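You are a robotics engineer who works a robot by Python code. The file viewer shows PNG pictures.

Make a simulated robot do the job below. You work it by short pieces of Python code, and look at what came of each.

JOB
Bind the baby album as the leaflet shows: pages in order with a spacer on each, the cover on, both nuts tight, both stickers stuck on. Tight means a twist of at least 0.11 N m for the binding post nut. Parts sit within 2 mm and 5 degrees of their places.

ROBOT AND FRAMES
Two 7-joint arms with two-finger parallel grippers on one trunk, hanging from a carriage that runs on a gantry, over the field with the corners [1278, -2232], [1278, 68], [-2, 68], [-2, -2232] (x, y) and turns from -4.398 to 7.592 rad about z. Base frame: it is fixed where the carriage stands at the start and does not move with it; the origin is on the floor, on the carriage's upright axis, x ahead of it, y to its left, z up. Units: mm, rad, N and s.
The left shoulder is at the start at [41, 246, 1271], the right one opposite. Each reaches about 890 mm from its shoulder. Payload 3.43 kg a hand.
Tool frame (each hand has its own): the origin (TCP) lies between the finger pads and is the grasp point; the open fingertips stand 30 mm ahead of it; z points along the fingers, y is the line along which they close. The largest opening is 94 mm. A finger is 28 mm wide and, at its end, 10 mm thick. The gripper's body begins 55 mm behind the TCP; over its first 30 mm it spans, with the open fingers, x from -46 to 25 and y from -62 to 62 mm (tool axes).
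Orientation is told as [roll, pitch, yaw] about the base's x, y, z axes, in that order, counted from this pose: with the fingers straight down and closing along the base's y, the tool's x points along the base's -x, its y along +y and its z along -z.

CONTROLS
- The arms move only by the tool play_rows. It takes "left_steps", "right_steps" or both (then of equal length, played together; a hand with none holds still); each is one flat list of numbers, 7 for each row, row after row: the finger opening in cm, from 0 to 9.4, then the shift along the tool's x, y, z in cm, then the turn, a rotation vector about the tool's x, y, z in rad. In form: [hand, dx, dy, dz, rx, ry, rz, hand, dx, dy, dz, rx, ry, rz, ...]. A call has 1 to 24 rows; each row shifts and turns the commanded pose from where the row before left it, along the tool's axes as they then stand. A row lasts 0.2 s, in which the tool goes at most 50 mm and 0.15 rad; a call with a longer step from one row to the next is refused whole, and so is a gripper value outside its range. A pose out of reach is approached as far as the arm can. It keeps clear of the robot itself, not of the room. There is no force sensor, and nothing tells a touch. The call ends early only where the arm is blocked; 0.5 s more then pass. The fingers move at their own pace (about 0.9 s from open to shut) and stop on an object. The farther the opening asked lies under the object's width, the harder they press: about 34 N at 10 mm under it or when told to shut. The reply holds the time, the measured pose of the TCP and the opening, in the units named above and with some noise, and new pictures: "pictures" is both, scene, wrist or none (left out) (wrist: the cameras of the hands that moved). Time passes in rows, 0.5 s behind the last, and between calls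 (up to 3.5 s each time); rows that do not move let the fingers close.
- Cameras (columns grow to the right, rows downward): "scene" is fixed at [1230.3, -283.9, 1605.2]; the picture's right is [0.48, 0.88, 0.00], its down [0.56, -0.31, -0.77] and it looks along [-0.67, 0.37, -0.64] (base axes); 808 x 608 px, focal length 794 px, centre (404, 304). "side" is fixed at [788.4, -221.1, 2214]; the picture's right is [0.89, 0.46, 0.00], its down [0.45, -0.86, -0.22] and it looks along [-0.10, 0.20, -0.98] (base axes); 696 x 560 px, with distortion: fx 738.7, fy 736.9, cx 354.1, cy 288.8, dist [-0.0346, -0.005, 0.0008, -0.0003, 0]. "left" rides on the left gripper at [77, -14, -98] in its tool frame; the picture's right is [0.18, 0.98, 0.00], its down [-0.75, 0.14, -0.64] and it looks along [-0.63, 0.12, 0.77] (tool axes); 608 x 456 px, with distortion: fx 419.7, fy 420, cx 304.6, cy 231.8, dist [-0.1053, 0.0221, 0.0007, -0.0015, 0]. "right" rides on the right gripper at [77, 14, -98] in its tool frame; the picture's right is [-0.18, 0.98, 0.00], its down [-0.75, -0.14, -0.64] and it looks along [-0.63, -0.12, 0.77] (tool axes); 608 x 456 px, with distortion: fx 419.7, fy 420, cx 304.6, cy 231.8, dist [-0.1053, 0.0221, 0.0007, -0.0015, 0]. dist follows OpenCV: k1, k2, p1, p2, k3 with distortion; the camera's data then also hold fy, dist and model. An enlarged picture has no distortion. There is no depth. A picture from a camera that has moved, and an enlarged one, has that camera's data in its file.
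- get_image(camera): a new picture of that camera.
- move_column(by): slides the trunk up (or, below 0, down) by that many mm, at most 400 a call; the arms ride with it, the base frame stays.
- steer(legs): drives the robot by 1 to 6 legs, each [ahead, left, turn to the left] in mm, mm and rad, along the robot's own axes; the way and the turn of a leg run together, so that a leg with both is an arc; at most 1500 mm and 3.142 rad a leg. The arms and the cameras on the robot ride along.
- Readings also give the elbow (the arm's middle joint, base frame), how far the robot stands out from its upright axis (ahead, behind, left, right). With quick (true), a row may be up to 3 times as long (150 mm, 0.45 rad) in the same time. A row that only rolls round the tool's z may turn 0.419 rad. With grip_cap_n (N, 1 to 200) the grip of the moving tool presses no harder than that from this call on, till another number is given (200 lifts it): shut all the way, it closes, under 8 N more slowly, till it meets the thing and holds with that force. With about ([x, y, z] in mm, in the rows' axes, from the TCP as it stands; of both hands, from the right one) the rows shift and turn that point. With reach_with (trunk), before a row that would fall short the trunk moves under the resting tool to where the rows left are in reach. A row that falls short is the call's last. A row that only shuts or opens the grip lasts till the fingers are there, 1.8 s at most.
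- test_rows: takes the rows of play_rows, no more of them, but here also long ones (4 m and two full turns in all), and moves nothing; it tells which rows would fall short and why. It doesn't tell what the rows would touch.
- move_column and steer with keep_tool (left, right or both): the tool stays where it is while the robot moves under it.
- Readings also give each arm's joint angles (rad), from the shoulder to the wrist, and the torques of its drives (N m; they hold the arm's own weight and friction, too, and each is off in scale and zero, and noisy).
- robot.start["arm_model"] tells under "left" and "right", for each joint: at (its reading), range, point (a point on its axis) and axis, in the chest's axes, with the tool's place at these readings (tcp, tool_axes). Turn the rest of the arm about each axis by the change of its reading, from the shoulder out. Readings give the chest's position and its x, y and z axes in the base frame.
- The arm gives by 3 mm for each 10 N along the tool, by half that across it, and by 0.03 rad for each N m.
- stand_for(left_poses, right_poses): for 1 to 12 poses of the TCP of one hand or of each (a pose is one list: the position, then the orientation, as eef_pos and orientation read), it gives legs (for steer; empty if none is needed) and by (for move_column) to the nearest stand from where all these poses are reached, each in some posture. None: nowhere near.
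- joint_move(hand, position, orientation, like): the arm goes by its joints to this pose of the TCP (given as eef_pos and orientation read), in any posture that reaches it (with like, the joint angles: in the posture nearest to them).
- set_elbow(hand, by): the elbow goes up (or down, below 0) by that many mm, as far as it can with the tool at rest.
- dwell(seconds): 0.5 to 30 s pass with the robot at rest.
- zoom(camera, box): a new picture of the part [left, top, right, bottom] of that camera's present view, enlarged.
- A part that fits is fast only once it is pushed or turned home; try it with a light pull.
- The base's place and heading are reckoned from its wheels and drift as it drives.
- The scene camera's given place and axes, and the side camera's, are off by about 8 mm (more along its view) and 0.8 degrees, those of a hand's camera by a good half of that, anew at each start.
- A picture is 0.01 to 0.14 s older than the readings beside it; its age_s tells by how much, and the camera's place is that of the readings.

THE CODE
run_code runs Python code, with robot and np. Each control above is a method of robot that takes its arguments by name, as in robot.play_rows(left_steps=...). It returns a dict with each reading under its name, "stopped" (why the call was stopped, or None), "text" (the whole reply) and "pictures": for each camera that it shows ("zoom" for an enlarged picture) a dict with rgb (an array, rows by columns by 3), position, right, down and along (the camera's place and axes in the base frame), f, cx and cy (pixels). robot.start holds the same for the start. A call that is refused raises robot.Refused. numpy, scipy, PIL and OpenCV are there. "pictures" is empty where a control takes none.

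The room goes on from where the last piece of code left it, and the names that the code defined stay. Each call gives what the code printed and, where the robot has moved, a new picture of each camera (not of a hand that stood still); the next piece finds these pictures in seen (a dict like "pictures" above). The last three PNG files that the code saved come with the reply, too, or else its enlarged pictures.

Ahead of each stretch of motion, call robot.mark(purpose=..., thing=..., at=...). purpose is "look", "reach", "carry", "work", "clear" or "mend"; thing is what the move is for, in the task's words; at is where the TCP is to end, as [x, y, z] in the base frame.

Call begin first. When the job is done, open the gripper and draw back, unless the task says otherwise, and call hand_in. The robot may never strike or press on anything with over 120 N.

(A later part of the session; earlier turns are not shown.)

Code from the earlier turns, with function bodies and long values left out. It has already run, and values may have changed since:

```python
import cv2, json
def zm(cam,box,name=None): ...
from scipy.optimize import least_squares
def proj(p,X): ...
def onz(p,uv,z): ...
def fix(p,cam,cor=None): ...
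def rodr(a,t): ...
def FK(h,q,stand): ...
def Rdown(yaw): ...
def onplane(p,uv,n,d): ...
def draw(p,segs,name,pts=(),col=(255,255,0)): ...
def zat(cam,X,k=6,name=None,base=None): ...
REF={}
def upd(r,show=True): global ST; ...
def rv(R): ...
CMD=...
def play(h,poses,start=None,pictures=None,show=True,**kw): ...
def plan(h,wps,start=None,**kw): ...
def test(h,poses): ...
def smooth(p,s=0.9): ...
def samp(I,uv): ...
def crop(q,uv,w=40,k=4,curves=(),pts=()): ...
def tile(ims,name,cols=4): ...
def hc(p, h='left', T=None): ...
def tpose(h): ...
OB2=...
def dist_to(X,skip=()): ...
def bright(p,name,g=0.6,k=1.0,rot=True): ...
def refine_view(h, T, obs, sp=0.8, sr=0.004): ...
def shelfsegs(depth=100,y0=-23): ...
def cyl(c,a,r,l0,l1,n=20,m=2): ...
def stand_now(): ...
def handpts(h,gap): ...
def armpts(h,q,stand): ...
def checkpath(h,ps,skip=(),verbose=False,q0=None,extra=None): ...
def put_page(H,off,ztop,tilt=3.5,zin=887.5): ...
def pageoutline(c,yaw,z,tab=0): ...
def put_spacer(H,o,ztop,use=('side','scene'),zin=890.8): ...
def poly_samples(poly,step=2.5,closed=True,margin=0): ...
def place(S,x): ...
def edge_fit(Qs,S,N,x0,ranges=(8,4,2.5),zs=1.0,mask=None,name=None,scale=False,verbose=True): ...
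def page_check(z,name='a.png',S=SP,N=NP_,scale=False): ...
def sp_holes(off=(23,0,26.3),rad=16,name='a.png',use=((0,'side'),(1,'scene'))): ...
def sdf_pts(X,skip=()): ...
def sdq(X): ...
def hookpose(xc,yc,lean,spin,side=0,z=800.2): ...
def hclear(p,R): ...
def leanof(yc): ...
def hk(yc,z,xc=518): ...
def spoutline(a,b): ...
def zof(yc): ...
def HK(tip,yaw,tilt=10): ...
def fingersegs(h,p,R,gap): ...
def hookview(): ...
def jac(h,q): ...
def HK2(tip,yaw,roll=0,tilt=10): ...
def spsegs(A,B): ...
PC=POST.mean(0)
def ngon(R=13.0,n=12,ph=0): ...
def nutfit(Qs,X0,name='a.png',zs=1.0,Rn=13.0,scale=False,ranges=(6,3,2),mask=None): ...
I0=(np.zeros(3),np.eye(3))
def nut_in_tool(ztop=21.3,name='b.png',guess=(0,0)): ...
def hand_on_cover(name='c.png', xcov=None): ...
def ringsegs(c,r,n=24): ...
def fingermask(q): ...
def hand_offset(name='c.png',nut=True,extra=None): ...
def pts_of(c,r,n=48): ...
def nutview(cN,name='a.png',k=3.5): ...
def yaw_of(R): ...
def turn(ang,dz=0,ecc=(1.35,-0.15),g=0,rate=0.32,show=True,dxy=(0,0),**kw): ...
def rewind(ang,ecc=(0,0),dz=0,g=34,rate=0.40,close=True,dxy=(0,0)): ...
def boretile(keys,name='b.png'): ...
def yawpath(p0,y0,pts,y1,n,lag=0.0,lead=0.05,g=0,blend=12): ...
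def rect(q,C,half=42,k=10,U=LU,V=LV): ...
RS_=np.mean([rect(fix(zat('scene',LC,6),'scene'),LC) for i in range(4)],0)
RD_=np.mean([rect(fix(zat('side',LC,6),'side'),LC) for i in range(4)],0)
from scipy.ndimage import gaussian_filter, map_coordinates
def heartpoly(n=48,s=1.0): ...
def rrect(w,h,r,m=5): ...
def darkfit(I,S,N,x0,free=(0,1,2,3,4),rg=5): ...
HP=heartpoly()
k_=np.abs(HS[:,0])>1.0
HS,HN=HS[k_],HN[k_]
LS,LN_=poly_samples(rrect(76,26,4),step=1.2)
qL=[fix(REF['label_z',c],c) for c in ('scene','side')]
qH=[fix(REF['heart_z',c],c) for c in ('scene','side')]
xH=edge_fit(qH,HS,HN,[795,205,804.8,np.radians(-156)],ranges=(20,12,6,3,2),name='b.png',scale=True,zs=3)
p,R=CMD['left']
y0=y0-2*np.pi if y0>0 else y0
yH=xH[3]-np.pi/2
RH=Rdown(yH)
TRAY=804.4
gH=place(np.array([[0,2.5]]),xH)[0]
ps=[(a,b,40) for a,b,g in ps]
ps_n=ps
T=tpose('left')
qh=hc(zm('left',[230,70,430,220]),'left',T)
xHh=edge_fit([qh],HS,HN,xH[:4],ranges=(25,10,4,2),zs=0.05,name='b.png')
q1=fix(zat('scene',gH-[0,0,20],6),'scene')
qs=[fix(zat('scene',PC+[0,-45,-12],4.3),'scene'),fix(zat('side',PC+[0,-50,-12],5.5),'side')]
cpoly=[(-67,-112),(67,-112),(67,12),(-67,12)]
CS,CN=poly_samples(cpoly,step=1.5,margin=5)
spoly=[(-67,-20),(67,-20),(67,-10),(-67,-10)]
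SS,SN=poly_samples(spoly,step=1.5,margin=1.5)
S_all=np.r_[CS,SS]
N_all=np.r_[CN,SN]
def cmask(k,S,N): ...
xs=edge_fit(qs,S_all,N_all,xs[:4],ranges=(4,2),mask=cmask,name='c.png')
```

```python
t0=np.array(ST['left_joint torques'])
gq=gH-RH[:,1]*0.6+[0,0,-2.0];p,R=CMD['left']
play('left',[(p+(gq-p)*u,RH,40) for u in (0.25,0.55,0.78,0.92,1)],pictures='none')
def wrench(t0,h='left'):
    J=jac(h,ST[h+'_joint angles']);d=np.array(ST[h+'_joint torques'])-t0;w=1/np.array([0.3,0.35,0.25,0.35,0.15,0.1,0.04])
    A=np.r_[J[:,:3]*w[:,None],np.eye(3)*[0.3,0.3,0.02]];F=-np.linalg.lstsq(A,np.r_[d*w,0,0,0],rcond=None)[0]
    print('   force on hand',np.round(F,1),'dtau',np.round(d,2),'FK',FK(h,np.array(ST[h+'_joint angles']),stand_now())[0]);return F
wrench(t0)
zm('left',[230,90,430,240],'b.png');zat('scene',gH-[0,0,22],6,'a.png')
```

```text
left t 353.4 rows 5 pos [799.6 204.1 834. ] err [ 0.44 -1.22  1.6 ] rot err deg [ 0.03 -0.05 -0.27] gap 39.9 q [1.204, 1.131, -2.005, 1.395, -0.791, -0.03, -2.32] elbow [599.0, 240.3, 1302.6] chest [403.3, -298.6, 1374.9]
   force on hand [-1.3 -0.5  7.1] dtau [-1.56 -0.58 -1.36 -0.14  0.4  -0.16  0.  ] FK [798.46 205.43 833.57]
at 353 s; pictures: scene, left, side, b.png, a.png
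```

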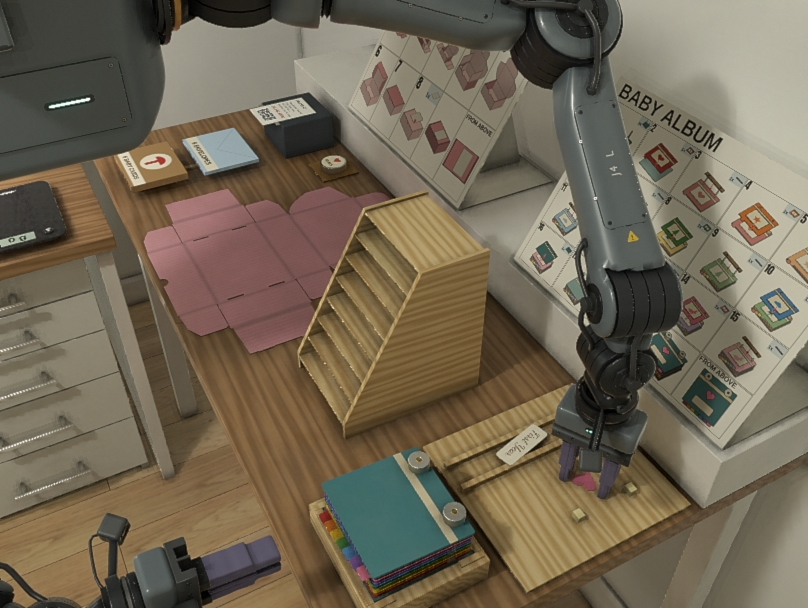

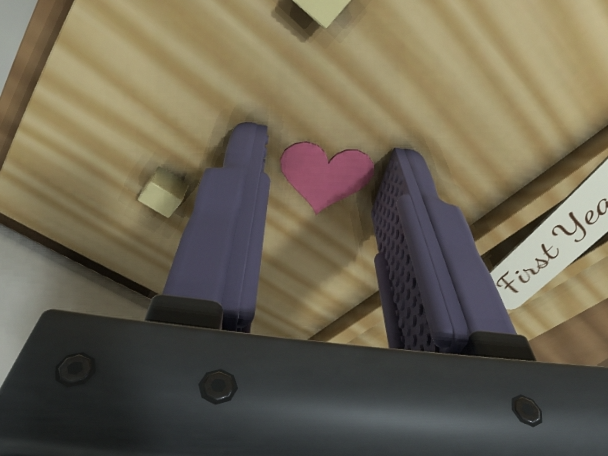

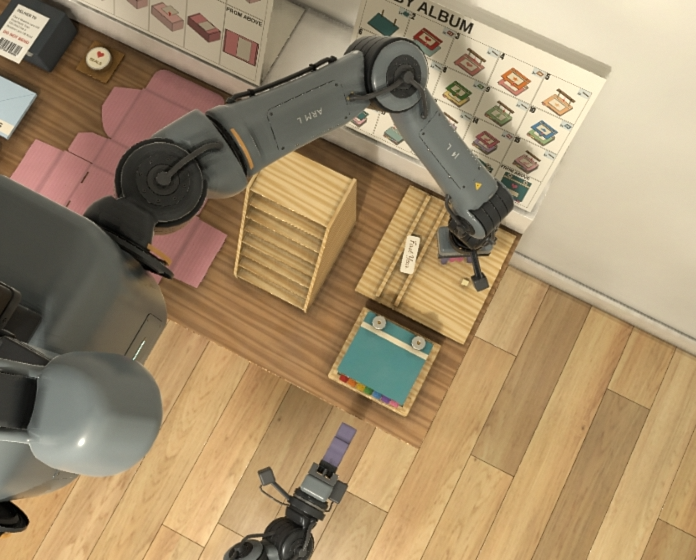

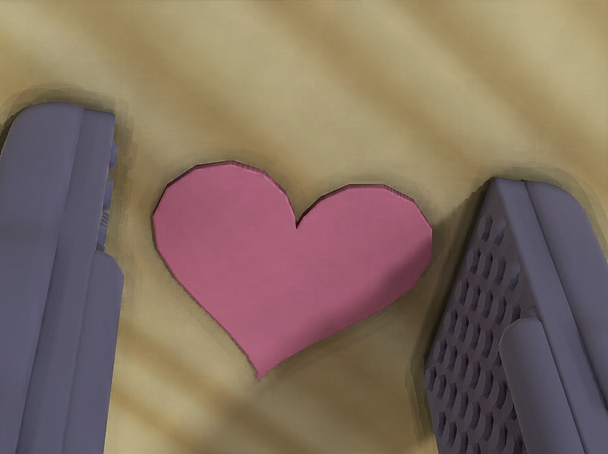

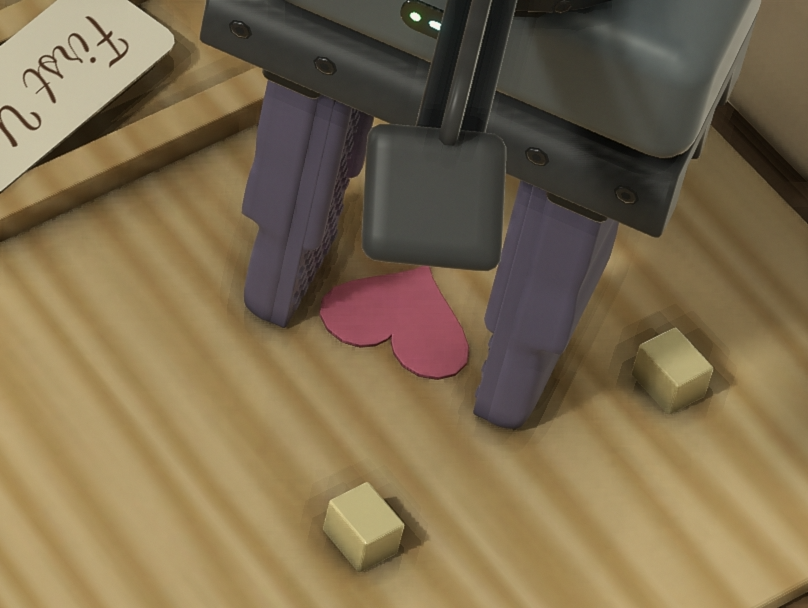

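```python
p,R=CMD['left']
play('left',[(p,R,26),(p,R,26)],pictures='none',grip_cap_n=10);wrench(t0)
zm('left',[230,90,430,240],'b.png');zat('scene',gH-[0,0,22],6,'a.png')
```

```text
left t 354.9 rows 2 pos [799.9 205.3 834.7] err [ 0.74 -0.02  2.3 ] rot err deg [ 0.13  0.01 -0.16] gap 31.2 q [1.204, 1.129, -2.005, 1.393, -0.791, -0.028, -2.32] elbow [600.3, 240.3, 1302.7] chest [403.4, -298.6, 1374.7]
   force on hand [-1.1  0.2  7.4] dtau [-1.8  -1.29 -1.29 -0.54  0.29  0.09 -0.05] FK [799.15 204.93 833.21]
at 355 s; pictures: scene, left, side, b.png, a.png
```

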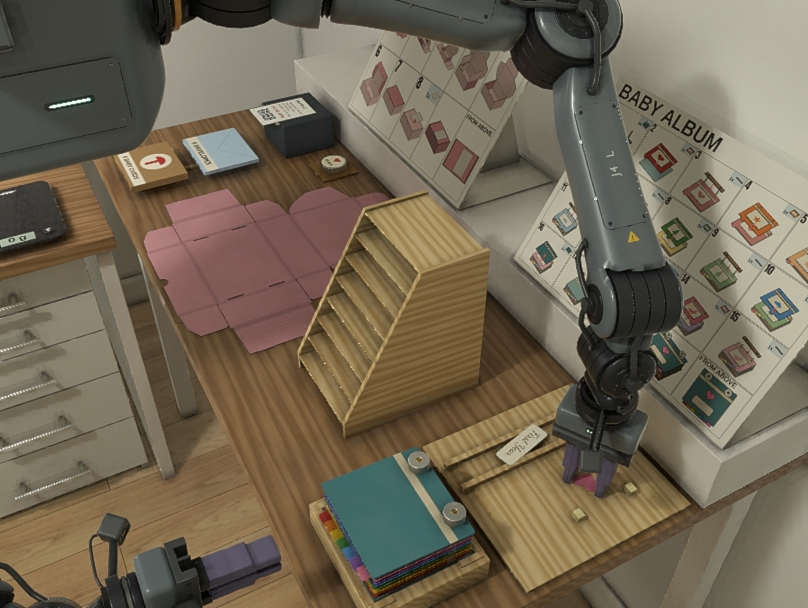

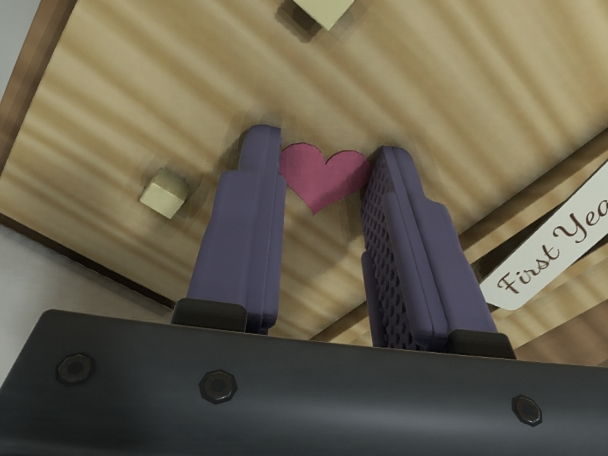

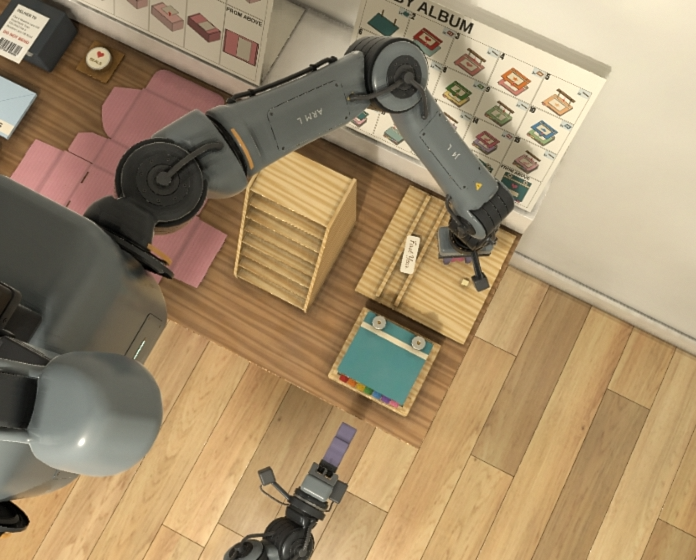

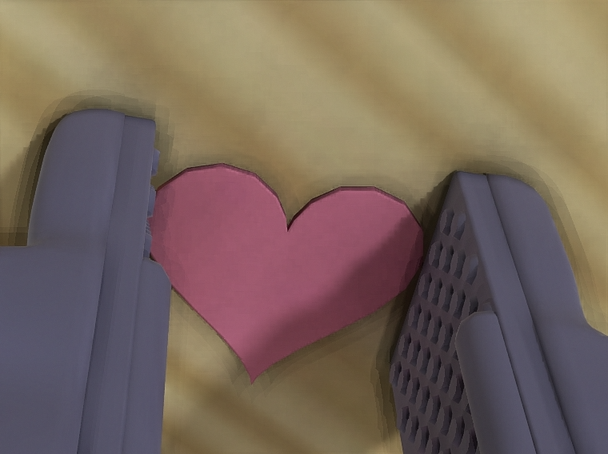

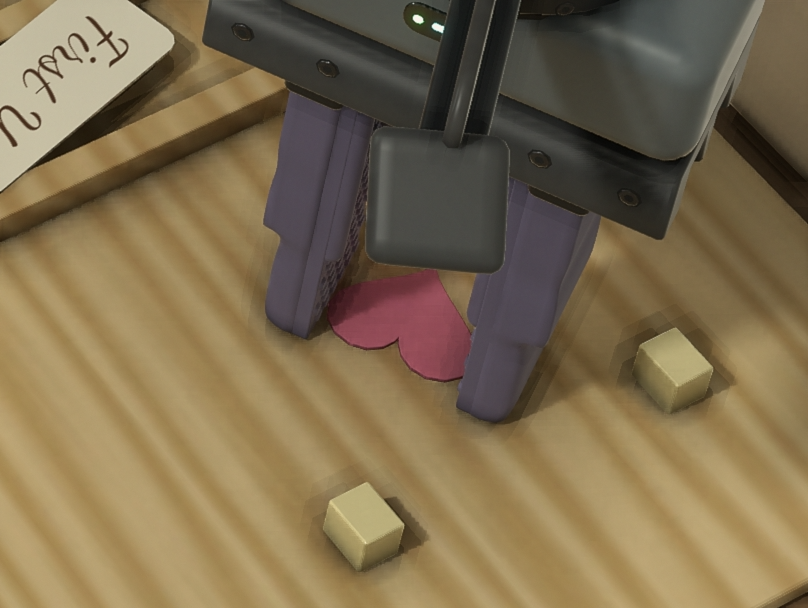

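```python
qt0=hc(zm('left',[230,90,430,240]),'left',I0)
def sticker_in_tool(S,N,x0,name='b.png',box=[230,90,430,240],mask=None,zs=0.05,ranges=(14,6,3,2)):
    # fit in a frame with z up: tool axes turned half a turn about x
    Rf=np.diag([1.,-1,-1]);q=hc(zm('left',box),'left',(np.zeros(3),Rf))
    return edge_fit([q],S,N,x0,ranges=ranges,zs=zs,name=name,mask=mask)
hm=lambda k,S,N:(np.abs(S[:,0])<14.2)
xt0=sticker_in_tool(HS,HN,[-2.5,0,-29.2,-np.pi/2],mask=hm,name='c.png')
robot.mark(purpose='carry',thing='heart sticker',at=[766,-37,908])
p,R=CMD['left']
play('left',[(p+[0,0,z],R,26) for z in (1.5,4,8,13,16)],pictures='none');wrench(t0)
xt1=sticker_in_tool(HS,HN,xt0[:4],mask=hm);zat('scene',gH-[0,0,12],6,'a.png')
```

```text
fit [ -1.73  -0.02 -29.2 ] yaw -89.75 scale [1.0, 1.0] n [52] med res 0.44
left t 356.3 rows 5 pos [798.4 205.  850.2] err [-0.76 -0.32  1.8 ] rot err deg [ 0.13  0.01 -0.16] gap 31.1 q [1.232, 1.162, -1.997, 1.438, -0.824, -0.042, -2.318] elbow [593.3, 245.6, 1309.5] chest [403.3, -299.1, 1374.7]
   force on hand [ 0.5  0.9 -0.5] dtau [-0.14 -0.6   0.15 -0.01 -0.19  0.21 -0.13] FK [797.04 204.69 847.39]
  fit [ -1.86   0.04 -29.2 ] yaw -89.43 scale [1.0, 1.0] n [57] med res 0.32
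at 356 s; pictures: scene, left, side, c.png, b.png, a.png
```

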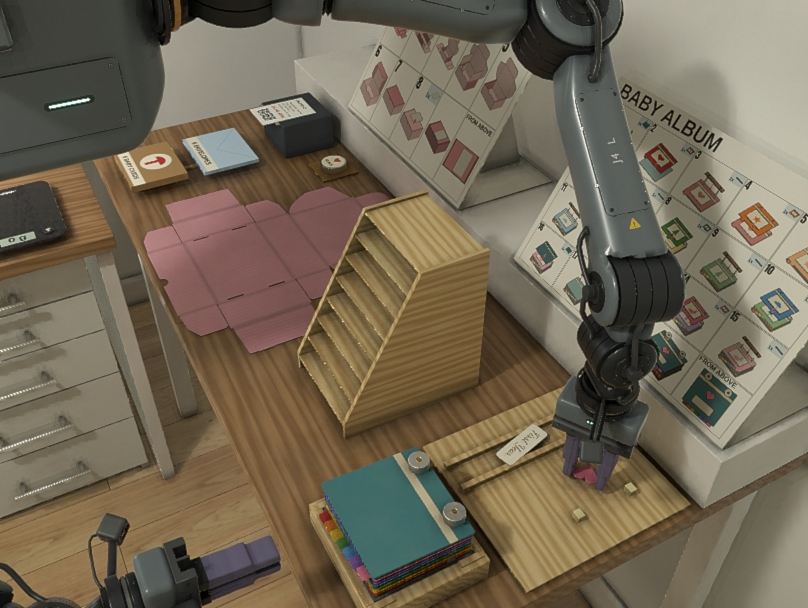

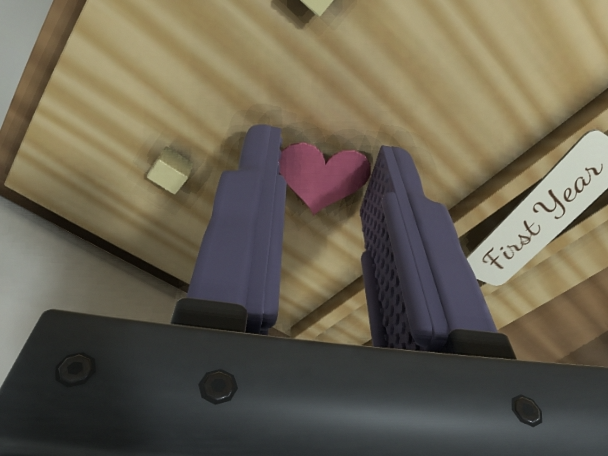

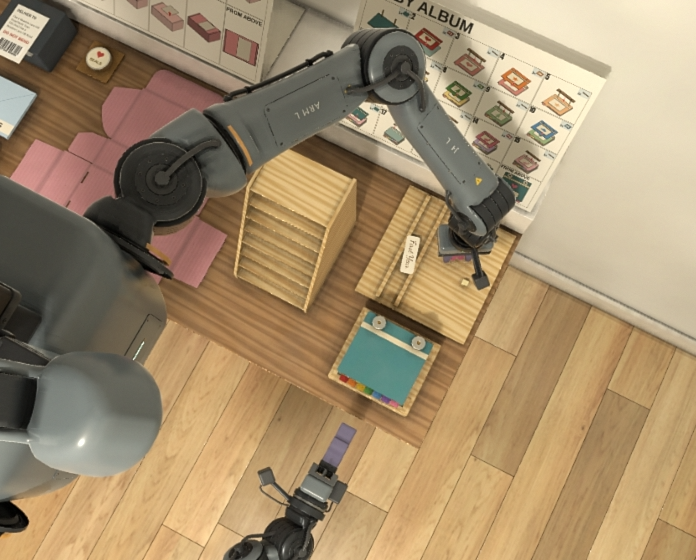

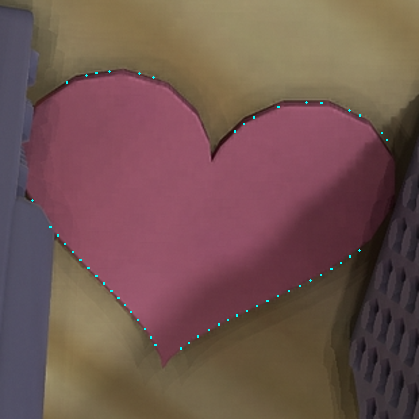

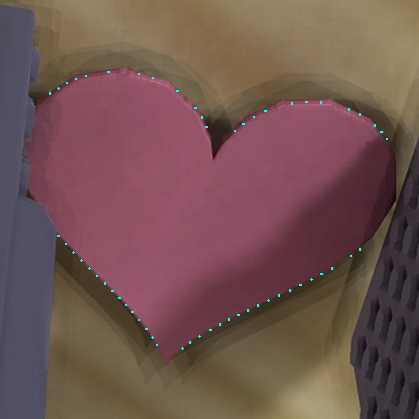

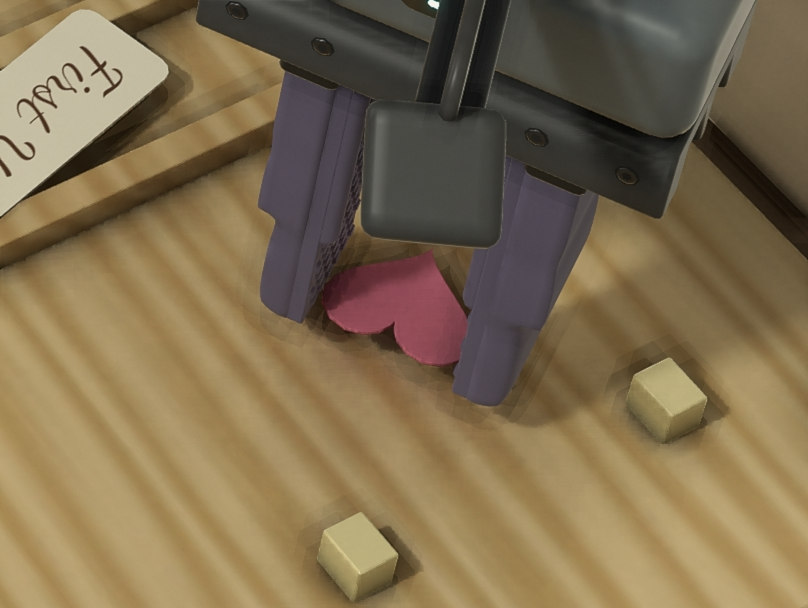

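```python
HT=place(np.array([[0,-44.83]]),xs)[0];yT=xs[3]-np.pi/2-np.radians(0.4);RT=Rdown(yT)
tH=np.r_[HT[:2],877.9+30+4]+RT[:,0]*1.8+[0.5,0.5,-0.8];print(HT,tH)
p,R=CMD['left']
ps=yawpath(p,yH,[(p+[0,-10,30],()),(np.array([780,85,932.]),()),(np.array([768,-10,934.]),()),(tH+[0,3,13],(28,)),(tH,(9,))],yT,15,lag=0.0,lead=0.1,g=26,blend=20)
print([round(float(np.linalg.norm(rv(a[1].T@b[1]))),2) for a,b in zip(ps[:-1],ps[1:])])
print(test('left',ps));checkpath('left',[(a,b,31) for a,b,g in ps],skip=['table','tray'])
play('left',ps,pictures='none',quick=True)
xt2=sticker_in_tool(HS,HN,xt1[:4],mask=hm)
Tt=hand_offset(nut=False,extra=[np.r_[place(np.array([[s*40,0]]),xs)[0][:2],890] for s in (-1,1)])
q1=fix(zat('scene',HT+[0,0,8],6,'a.png'),'scene')
```

```text
[766.31 -39.36 877.84] [766.85 -37.06 911.1 ]
[0.16, 0.18, 0.2, 0.22, 0.23, 0.23, 0.23, 0.23, 0.21, 0.19, 0.17, 0.14, 0.06, 0.0]
every row is in reach
margin 0.24 q end [ 1.13  0.95 -1.69  1.95 -1.21 -0.41  0.93] {'tips': (1.1, 'album', 14), 'fingers': (26.4, 'nutB', 14), 'body': (62.7, 'ledge', 0), 'flange': (98.0, 'ledge', 0), 'camera': (112.6, 'nutB', 14), 'bracket': (131.5, 'nutB', 14), 'j6': (130.4, 'leaflet', 0), 'j5': (154.9, 'leaflet', 0), 'fore': (160.9, 'wallR13', 0), 'elbow': (177.5, 'wallR13', 14)}
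left t 359.6 rows 15 pos [766.7 -37.  910.1] err [-0.15  0.06 -1.  ] rot err deg [ 0.12  0.11 -0.11] gap 31.1 q [1.136, 0.941, -1.691, 1.948, -1.213, -0.405, 0.93] elbow [648.4, 202.3, 1278.2] chest [403.3, -298.5, 1374.4]
  fit [ -2.03   0.07 -29.21] yaw -89.45 scale [1.0, 1.0] n [63] med res 0.57
  fit [766.67   5.36 878.31] yaw -0.77 scale [1.0, 1.0] n [261] med res 0.27
hand true-T [ 0.25  0.1  -0.47] yaw -0.05 true-CMD [ 0.17  0.13 -0.97]
at 360 s; pictures: scene, left, side, b.png, c.png, a.png
```

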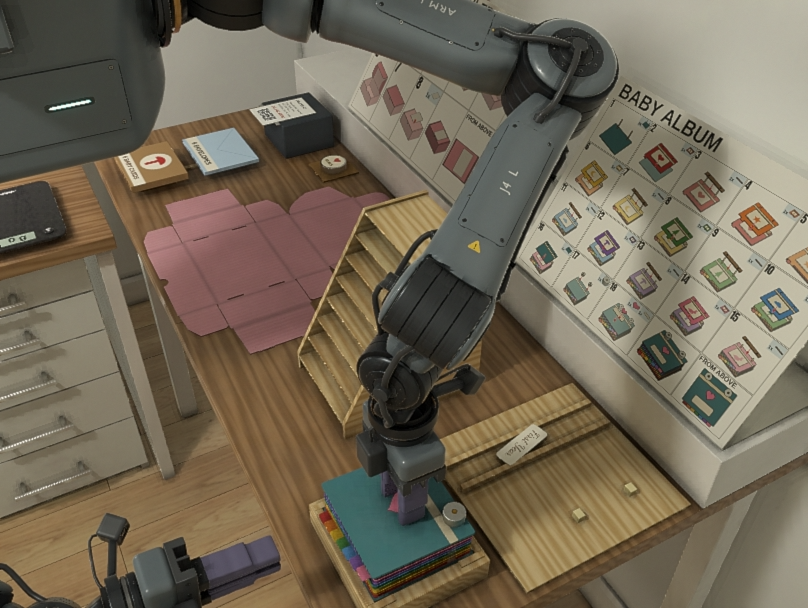

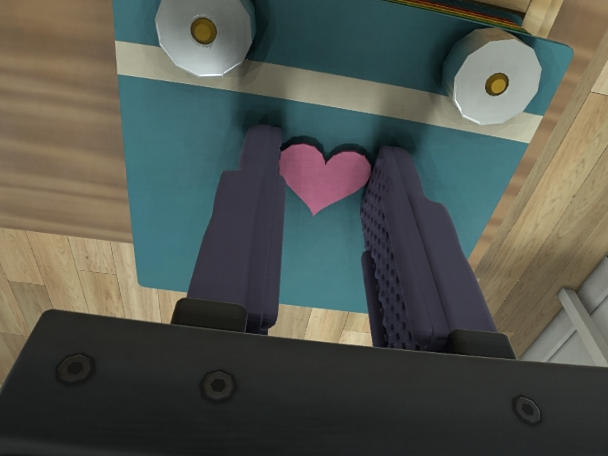

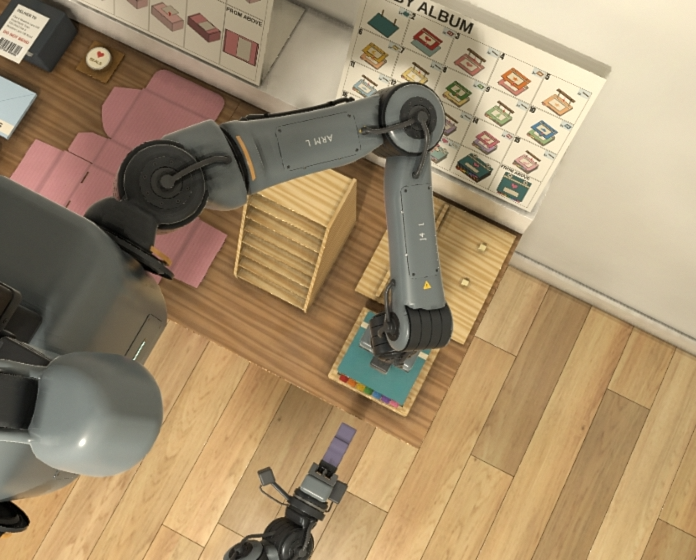

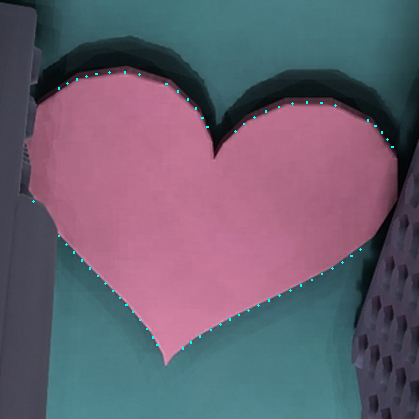

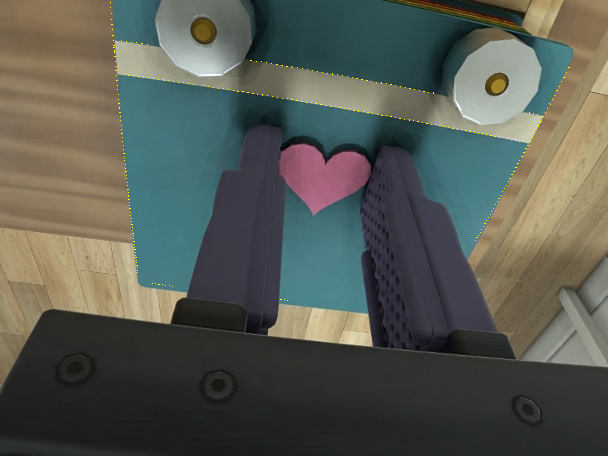

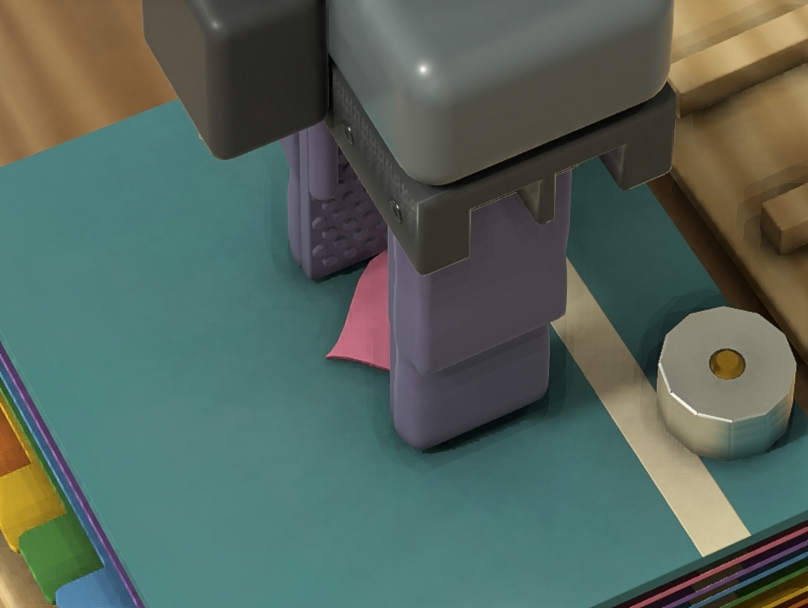

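```python
def tocov(X): return ((np.array(X)-xs[:3])@rodr([0,0,1],xs[3]))
Rf=np.diag([1.,-1,-1]);org=Tt[0]+Tt[1]@Rf@np.array([-1.9,0.05,-29.2]);print('origin by hand cam',tocov(org))
tip=onz(q1,(326,357),org[2]);print('tip by scene',tocov(tip),'(target 0,-61.8)')
d=HT-org;d[2]=0;print(d)
t0=np.array(ST['left_joint torques']);p,R=CMD['left']
play('left',[(p+d*a+[0,0,z],R,26) for a,z in ((0.6,-0.2),(1,-0.7),(1,-1.6),(1,-2.5),(1,-3.1))],pictures='none');wrench(t0)
def sticker_on_cover(S,N,x0,mask,box=[230,90,430,240],name='b.png',ranges=(14,6,3,2),z=0.8):
    Tt=hand_offset(nut=False,extra=[np.r_[place(np.array([[s*40,0]]),xs)[0][:2],890] for s in (-1,1)])
    q=hc(zm('left',box),'left',Tt);x=edge_fit([q],S,N,np.r_[x0[:2],xs[2]+z,x0[2]],ranges=ranges,zs=0.01,name=name,mask=mask,verbose=False)
    c=tocov(x[:3]);print('   on cover',c,'yaw',round(np.degrees(x[3]-xs[3]),2),'TCP z',round(Tt[0][2],1));return c,x
c,x=sticker_on_cover(HS,HN,[HT[0],HT[1],xs[3]],hm)
q1=fix(zat('scene',HT+[0,0,8],6,'a.png'),'scene')
```

```text
origin by hand cam [  0.55 -44.23   3.08]
tip by scene [  0.21 -61.08   3.08] (target 0,-61.8)
[-0.56 -0.59  0.  ]
left t 360.7 rows 5 pos [767.5 -36.9 907.7] err [ 1.21  0.76 -0.3 ] rot err deg [ 0.    0.06 -0.11] gap 31.1 q [1.133, 0.941, -1.691, 1.946, -1.21, -0.408, 0.927] elbow [649.8, 200.5, 1277.8] chest [403.2, -298.1, 1374.4]
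   force on hand [-1.1  1.3  3.9] dtau [-0.85 -1.21 -0.3  -0.07  0.29 -0.13  0.12] FK [766.61 -36.49 909.33]
  fit [767.56   4.39 876.78] yaw -0.72 scale [1.0, 1.0] n [260] med res 0.25
hand true-T [-0.68  1.07  1.06] yaw -0.1 true-CMD [-0.08  1.45  0.91]
   on cover [ -0.1  -44.42   0.8 ] yaw 0.03 TCP z 908.9
at 361 s; pictures: scene, side, c.png, b.png, a.png
```

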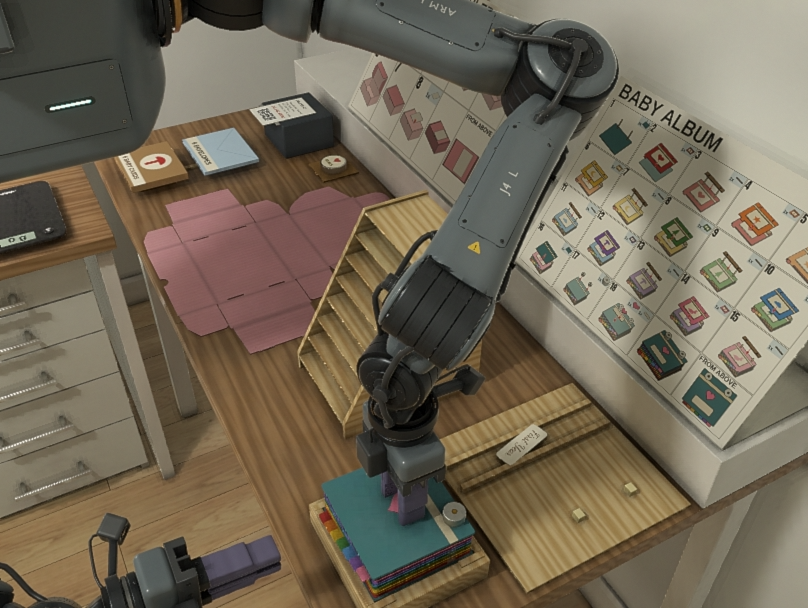

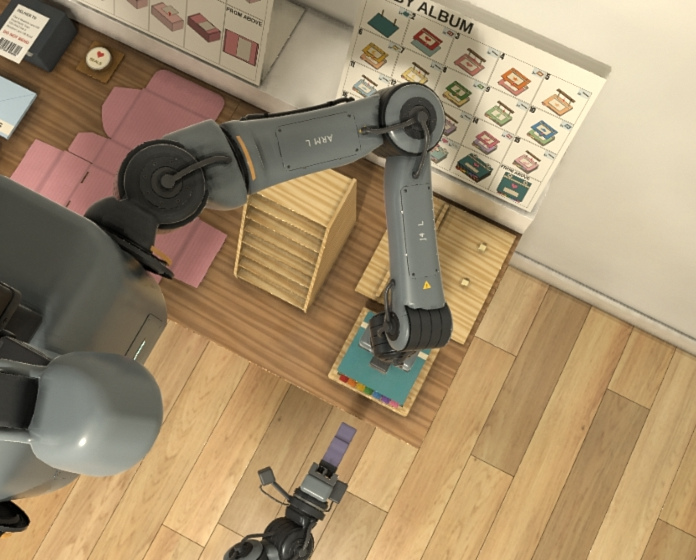

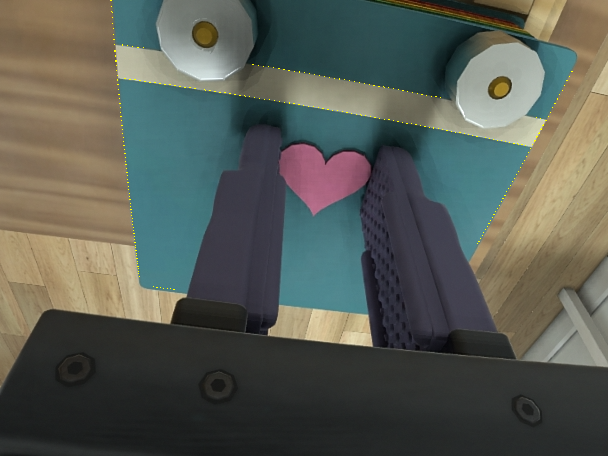

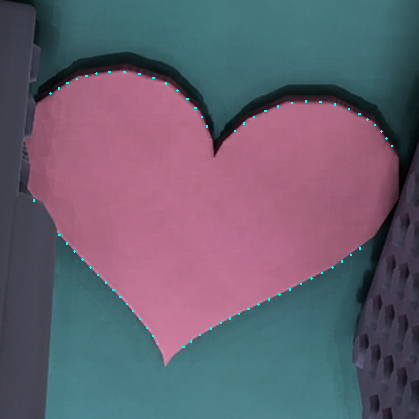

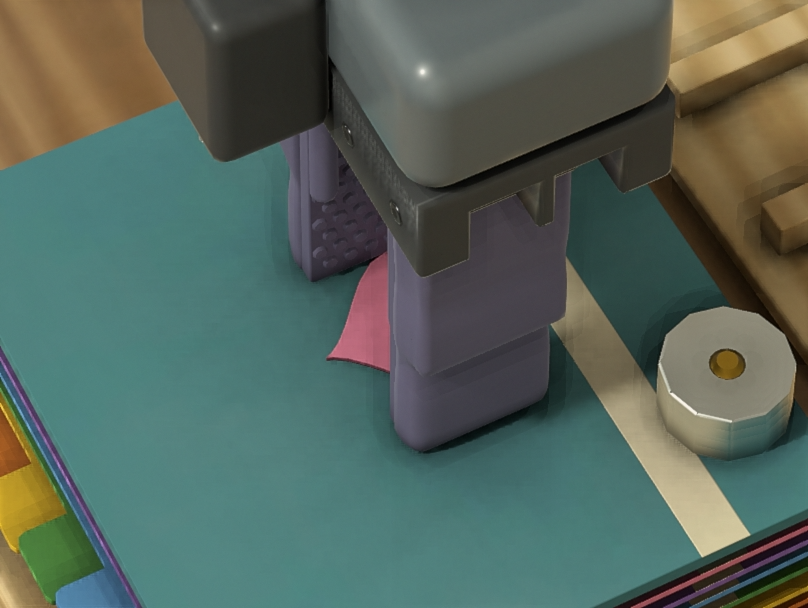

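```python
def R6(x): return rodr([0,0,1],x[3])@rodr([1,0,0],x[4])@rodr([0,1,0],x[5])
def place6(S,x): return np.c_[S[:,:2],np.zeros(len(S))]@R6(x).T+x[:3]
def fit6(Qs,S,N,x0,masks,ranges=(5,3,2),name=None,verbose=True):
    x=np.array(x0,float);Is=[smooth(q,0.8) for q in Qs]
    for rg in ranges:
        data=[]
        for q,I,m in zip(Qs,Is,masks):
            u=proj(q,place6(S,x));t=proj(q,place6(S+0.2*np.c_[-N[:,1],N[:,0]],x))-u;t/=np.linalg.norm(t,axis=1)[:,None];n=np.c_[t[:,1],-t[:,0]]
            ss=np.arange(-rg,rg+0.01,0.25);U=u[:,None]+ss[None,:,None]*n[:,None]
            g=np.linalg.norm(samp(I,U+0.7*n[:,None])-samp(I,U-0.7*n[:,None]),axis=-1);j=g.argmax(1);Hh,Ww=I.shape[:2]
            ok=m&(g.max(1)>4)&(j>0)&(j<len(ss)-1)&(u[:,0]>8)&(u[:,0]<Ww-8)&(u[:,1]>8)&(u[:,1]<Hh-8);data.append((q,ok,u+ss[j][:,None]*n,n))
        s=least_squares(lambda y:np.r_[np.concatenate([((proj(q,place6(S,y))-e)*n).sum(1)[ok] for q,ok,e,n in data]),y[4:]/0.03],x,loss='cauchy',f_scale=0.6,x_scale=[1,1,1,.02,.02,.02]);x=s.x
    if verbose: print('  fit6',x[:3],'yaw,pitch,roll',np.degrees(x[3:]),[int(d[1].sum()) for d in data],round(float(np.median(np.abs(s.fun))),2))
    if name:
        ims=[]
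        for q,ok,e,n in data:
            u=proj(q,place6(S,x));c=(u.min(0)+u.max(0))/2;w=int((u.max(0)-u.min(0)).max()/2+15);ims.append(crop(q,c,w,240/w,[u[ok]]))
        tile(ims,name,3)
    return x
def covermasks(qs):
    out=[]
    for q in qs:
        W=place(S_all,xs);side=((q['position']-W)*np.c_[N_all,np.zeros(len(N_all))]).sum(1)>0;side[len(CS):]=False
        out.append(~side&~(np.hypot(np.abs(S_all[:,0])-40,S_all[:,1])<21))
    return out
x6a=fit6(qs,S_all,N_all,np.r_[xs[:4],0,0],covermasks(qs),ranges=(8,4,2),name='b.png');print('before: top at heart',place6(np.array([[0,-45.],[0,-84.]]),x6a))
qs2=[fix(zat('scene',PC+[0,-45,-12],4.3),'scene'),fix(zat('side',PC+[0,-50,-12],5.5),'side')]
x6=fit6(qs2,S_all,N_all,x6a,covermasks(qs2),ranges=(6,4,2),name='c.png');print('now',place6(np.array([[0,-45.],[0,-84.]]),x6))
for h in (0.8,1.5):
    n=R6(x6)[:,2];X=onplane(q1,(327,359),n,n@x6[:3]+h);print(h,(X-x6[:3])@R6(x6))
```

```text
fit6 [766.98   5.45 877.46] yaw,pitch,roll [-0.85 -1.79 -0.13] [233, 309] 0.24
before: top at heart [[766.32 -39.52 878.87]
 [765.74 -78.5  880.09]]
  fit6 [767.01   5.31 877.92] yaw,pitch,roll [-0.83 -0.85  0.01] [122, 213] 0.27
now [[766.35 -39.68 878.59]
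 [765.79 -78.67 879.17]]
0.8 [ -0.19 -60.58   0.8 ]
1.5 [  0.26 -60.81   1.5 ]
at 361 s; pictures: b.png, c.png
```

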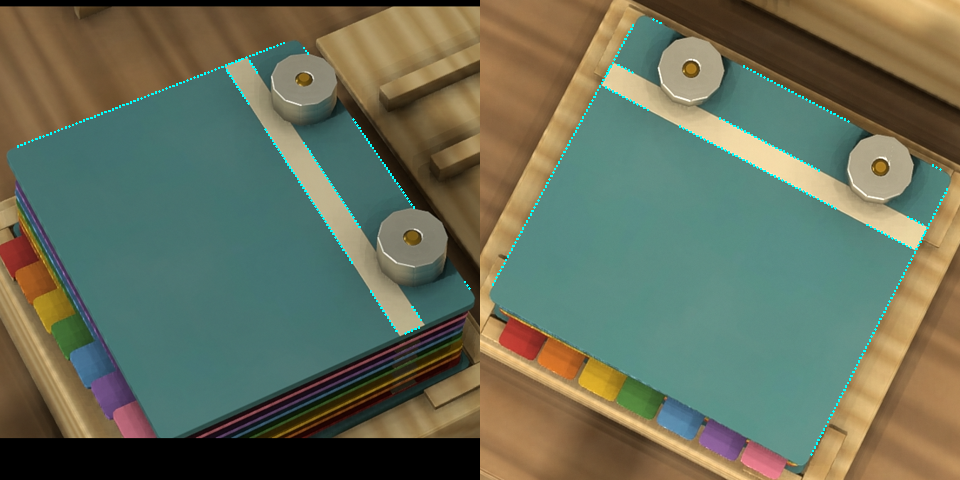

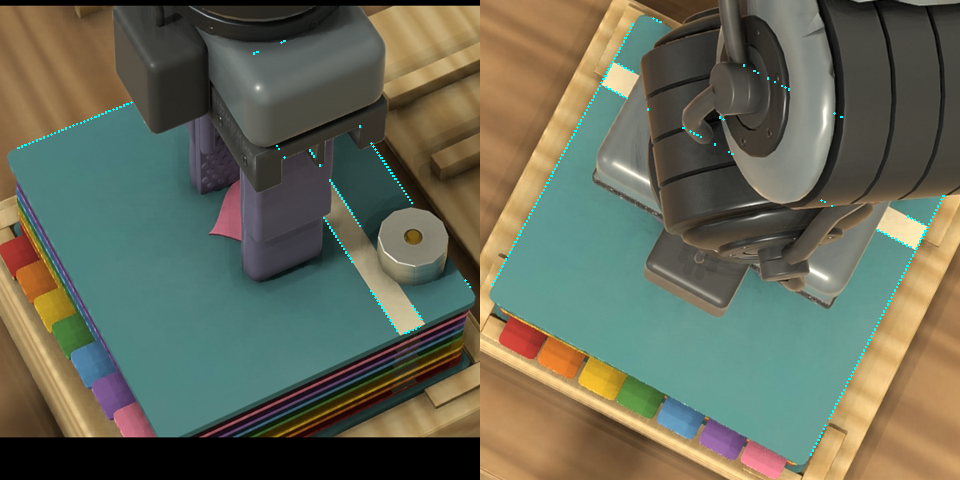

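```python
def hand_cover6(x6,name='c.png',blobs=(),verbose=True):
    T=tpose('left');q=hc(robot.get_image(camera='left')['pictures']['left'],'left',T);g=ST['left_finger_gap']
    M=np.zeros(q['rgb'].shape[:2],np.uint8)
    for sg in (1,-1):
        pts=np.array([[x,sg*y,z] for x in(-16,16) for y in (g/2-2,g/2+17) for z in(-55,-2)]+[[x,sg*y,32] for x in(-16,16) for y in (g/2-2,g/2+12)],float)
        cv2.fillConvexPoly(M,cv2.convexHull(np.int32(proj(q,T[0]+pts@T[1].T))),1)
    M[315:]=1
    for c in place6(np.array([[-40,0],[40,0.]]),x6):
        pts=np.array([c+[a,b,z] for a,b in ngon(15) for z in(0,13.5)]);cv2.fillConvexPoly(M,cv2.convexHull(np.int32(proj(q,pts))),1)
    for pts in blobs: cv2.fillConvexPoly(M,cv2.convexHull(np.int32(proj(q,pts))),1)
    W=place6(S_all,x6);u=np.int32(proj(q,W));u[:,0]=u[:,0].clip(0,607);u[:,1]=u[:,1].clip(0,455)
    side=((q['position']-W)*np.c_[N_all,np.zeros(len(N_all))]).sum(1)>0;side[len(CS):]=False
    m=(M[u[:,1],u[:,0]]==0)&((W-q['position'])@q['along']>30)&~side
    x=fit6([q],S_all,N_all,x6,[m],ranges=(8,4,2),verbose=verbose)
    draw(q,[(a,a+[0.1,0,0]) for a in place6(S_all,x)[m]],name);return x,T
def on_cover6(x,T,S,N,guess,h,mask=None,box=[230,90,430,240],name='b.png',ranges=(14,6,3,2)):
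    Rc=R6(x);Tc=(Rc.T@(T[0]-x[:3]),Rc.T@T[1]);q=hc(zm('left',box),'left',Tc)
    y=edge_fit([q],S,N,[guess[0],guess[1],h,guess[2]],ranges=ranges,zs=0.01,name=name,mask=mask,verbose=False)
    print('   h',h,'on cover',y[:2],'yaw',round(np.degrees(y[3]),2),'| TCP over cover',Tc[0]);return y
x,T=hand_cover6(x6)
for h in (0.8,1.4): on_cover6(x,T,HS,HN,(0,-44.8,0),h,hm)
print('tip on tray vs model',onz(qH[0],proj(qH[0],place(np.array([[0,-17.]]),xH)[0]),xH[2]))
tile([crop(qH[0],proj(qH[0],place(np.array([[0,-17.]]),xH)[0]),30,6,[proj(qH[0],place(heartpoly(200),xH))])],'a.png')
```

```text
fit6 [767.54   4.29 876.25] yaw,pitch,roll [-0.65 -0.95 -0.06] [284] 0.01
   h 0.8 on cover [ -0.18 -44.2 ] yaw -0.18 | TCP over cover [ -0.15 -42.09  30.91]
   h 1.4 on cover [ -0.32 -43.75] yaw 0.14 | TCP over cover [ -0.15 -42.09  30.91]
tip on tray vs model [788.74 221.81 805.35]
at 361 s; pictures: c.png, b.png, a.png
```

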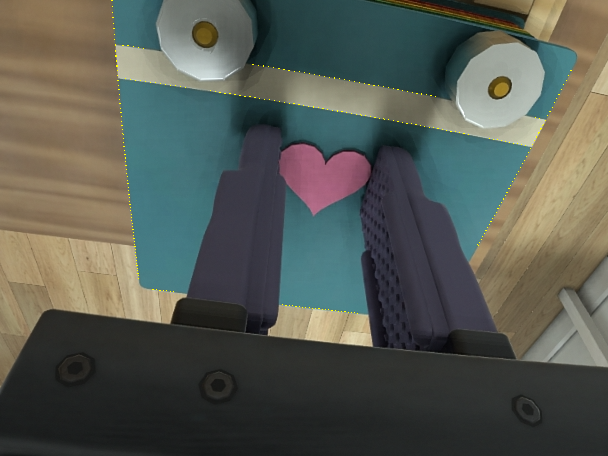

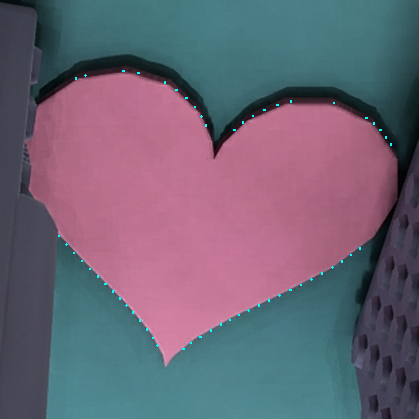

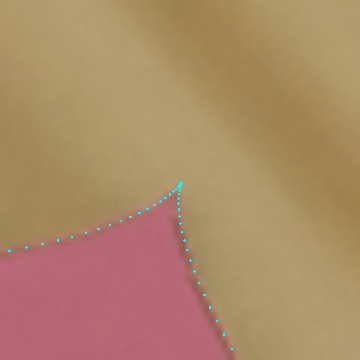

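```python
p,R=CMD['left'];up=p+[0,-0.8,7]
robot.mark(purpose='work',thing='heart sticker',at=[float(p[0].round()),float(p[1].round())-1,908])
play('left',[(p,R,37),(p+[0,0,3],R,37),(up,R,37),(up,R,0)],pictures='none',grip_cap_n=20)
t0=np.array(ST['left_joint torques']);print('gap',ST['left_finger_gap'])
q1=fix(zat('scene',HT+[0,0,8],6,'a.png'),'scene');zm('left',[230,90,430,240],'b.png')
print('FK',FK('left',np.array(ST['left_joint angles']),stand_now())[0])
```

```text
left t 363.8 rows 4 pos [767.2 -38.5 914.5] err [ 0.91 -0.04 -0.5 ] rot err deg [ 0.    0.06 -0.11] gap 0.7 q [1.14, 0.942, -1.686, 1.96, -1.225, -0.405, 0.941] elbow [648.2, 197.5, 1276.7] chest [403.3, -298.4, 1374.4]
gap 0.7
FK [765.87 -38.39 914.43]
at 364 s; pictures: scene, left, side, a.png, b.png
```

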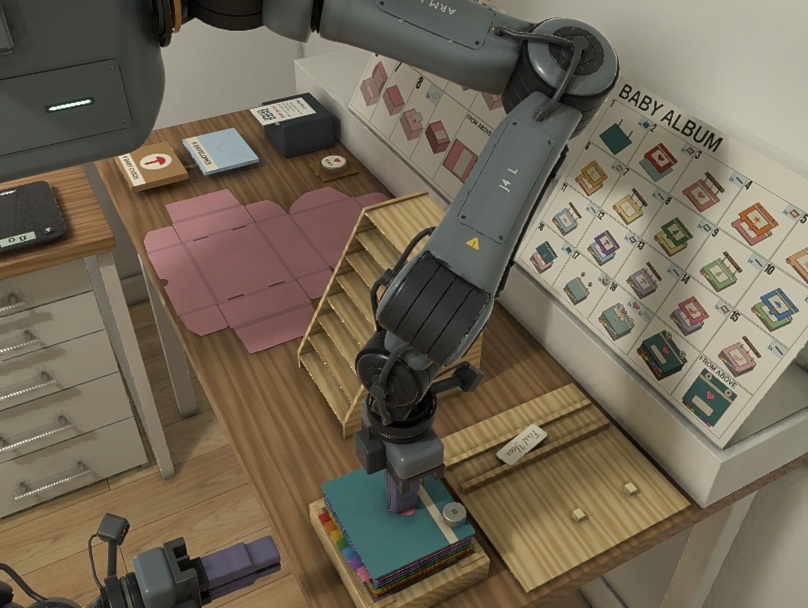

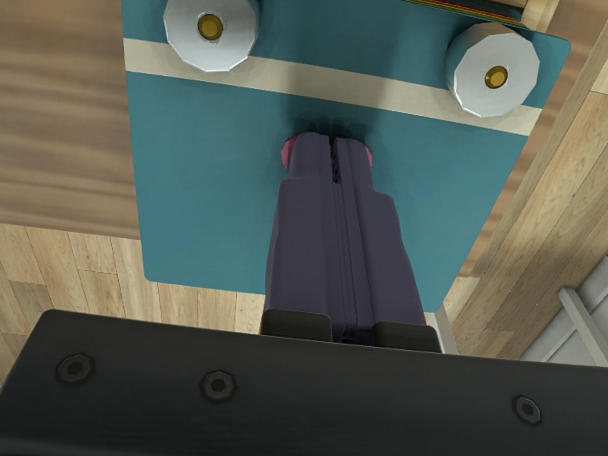

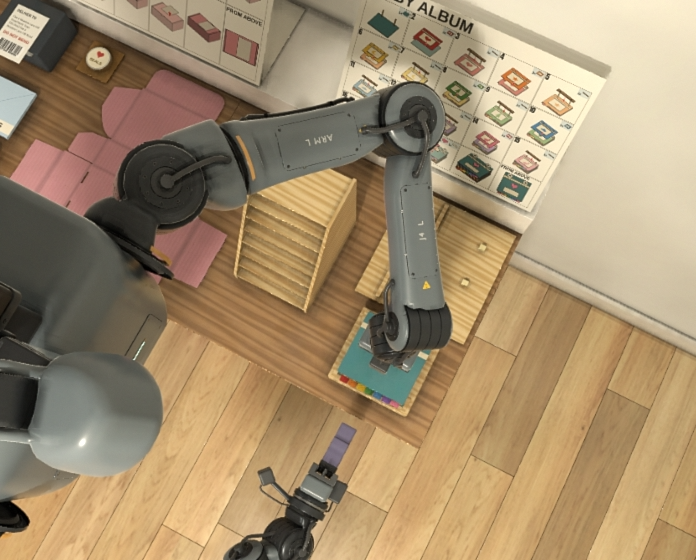

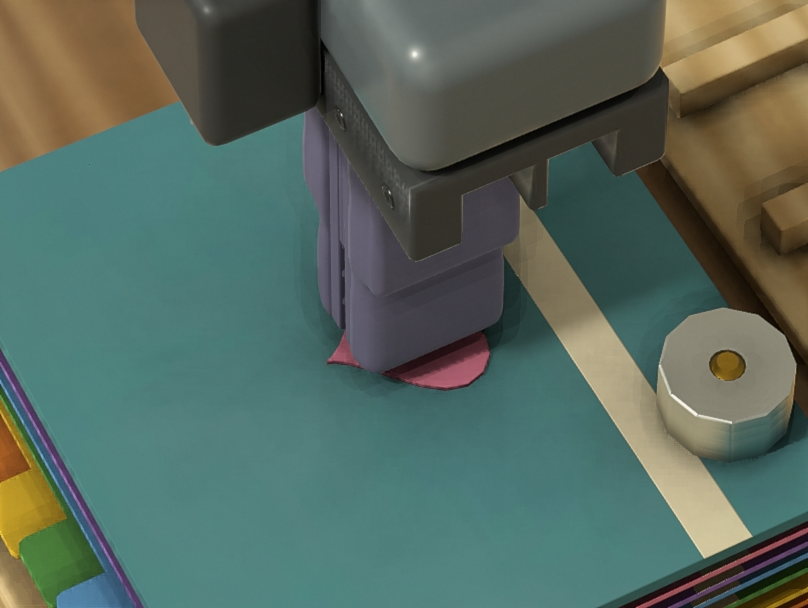

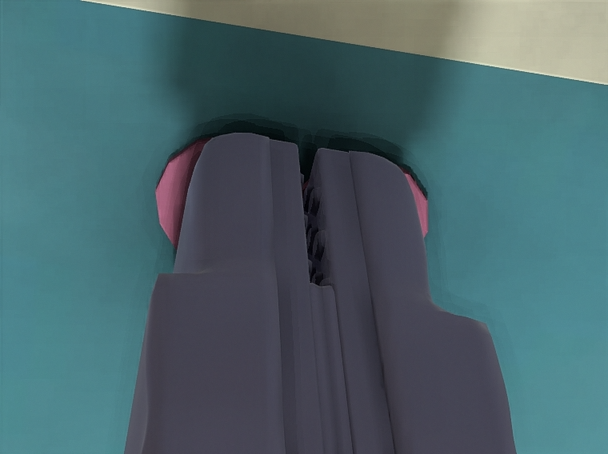

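```python
def cover_now(name=None):
    global qs2,x6
    qs2=[fix(zat('scene',PC+[0,-45,-12],4.3),'scene'),fix(zat('side',PC+[0,-50,-12],5.5),'side')]
    x6=fit6(qs2,S_all,N_all,x6,covermasks(qs2),ranges=(6,4,2),name=name);return x6
def cov_pt(q,uv,h=0.8):
    n=R6(x6)[:,2];X=onplane(q,uv,n,n@x6[:3]+h);return (X-x6[:3])@R6(x6)
cover_now();print('tip',cov_pt(q1,(327,362)))
p,R=CMD['left']
play('left',[(p+[0,0,-z],R,0) for z in (2.5,5,7,9,11,12,12,12)],pictures='none');wrench(t0)
q1=fix(zat('scene',HT+[0,0,8],6,'a.png'),'scene');cover_now()
```

```text
fit6 [767.24   5.09 877.45] yaw,pitch,roll [-0.46 -1.72 -0.07] [144, 216] 0.26
tip [  0.05 -60.83   0.8 ]
left t 365.5 rows 8 pos [765.4 -37.7 910.5] err [-0.89  0.76  7.5 ] rot err deg [ 0.01  0.34 -0.23] gap 0.7 q [1.129, 0.939, -1.686, 1.948, -1.215, -0.405, 0.929] elbow [646.4, 200.0, 1276.3] chest [404.4, -297.3, 1374.0]
   force on hand [-5.7  2.6 19.7] dtau [-3.45 -2.17 -2.63 -2.58  1.28 -0.73  0.08] FK [766.17 -37.38 909.11]
  fit6 [767.29   5.   877.49] yaw,pitch,roll [-0.46 -1.54 -0.03] [136, 216] 0.26
at 366 s; pictures: scene, left, side, a.png
```

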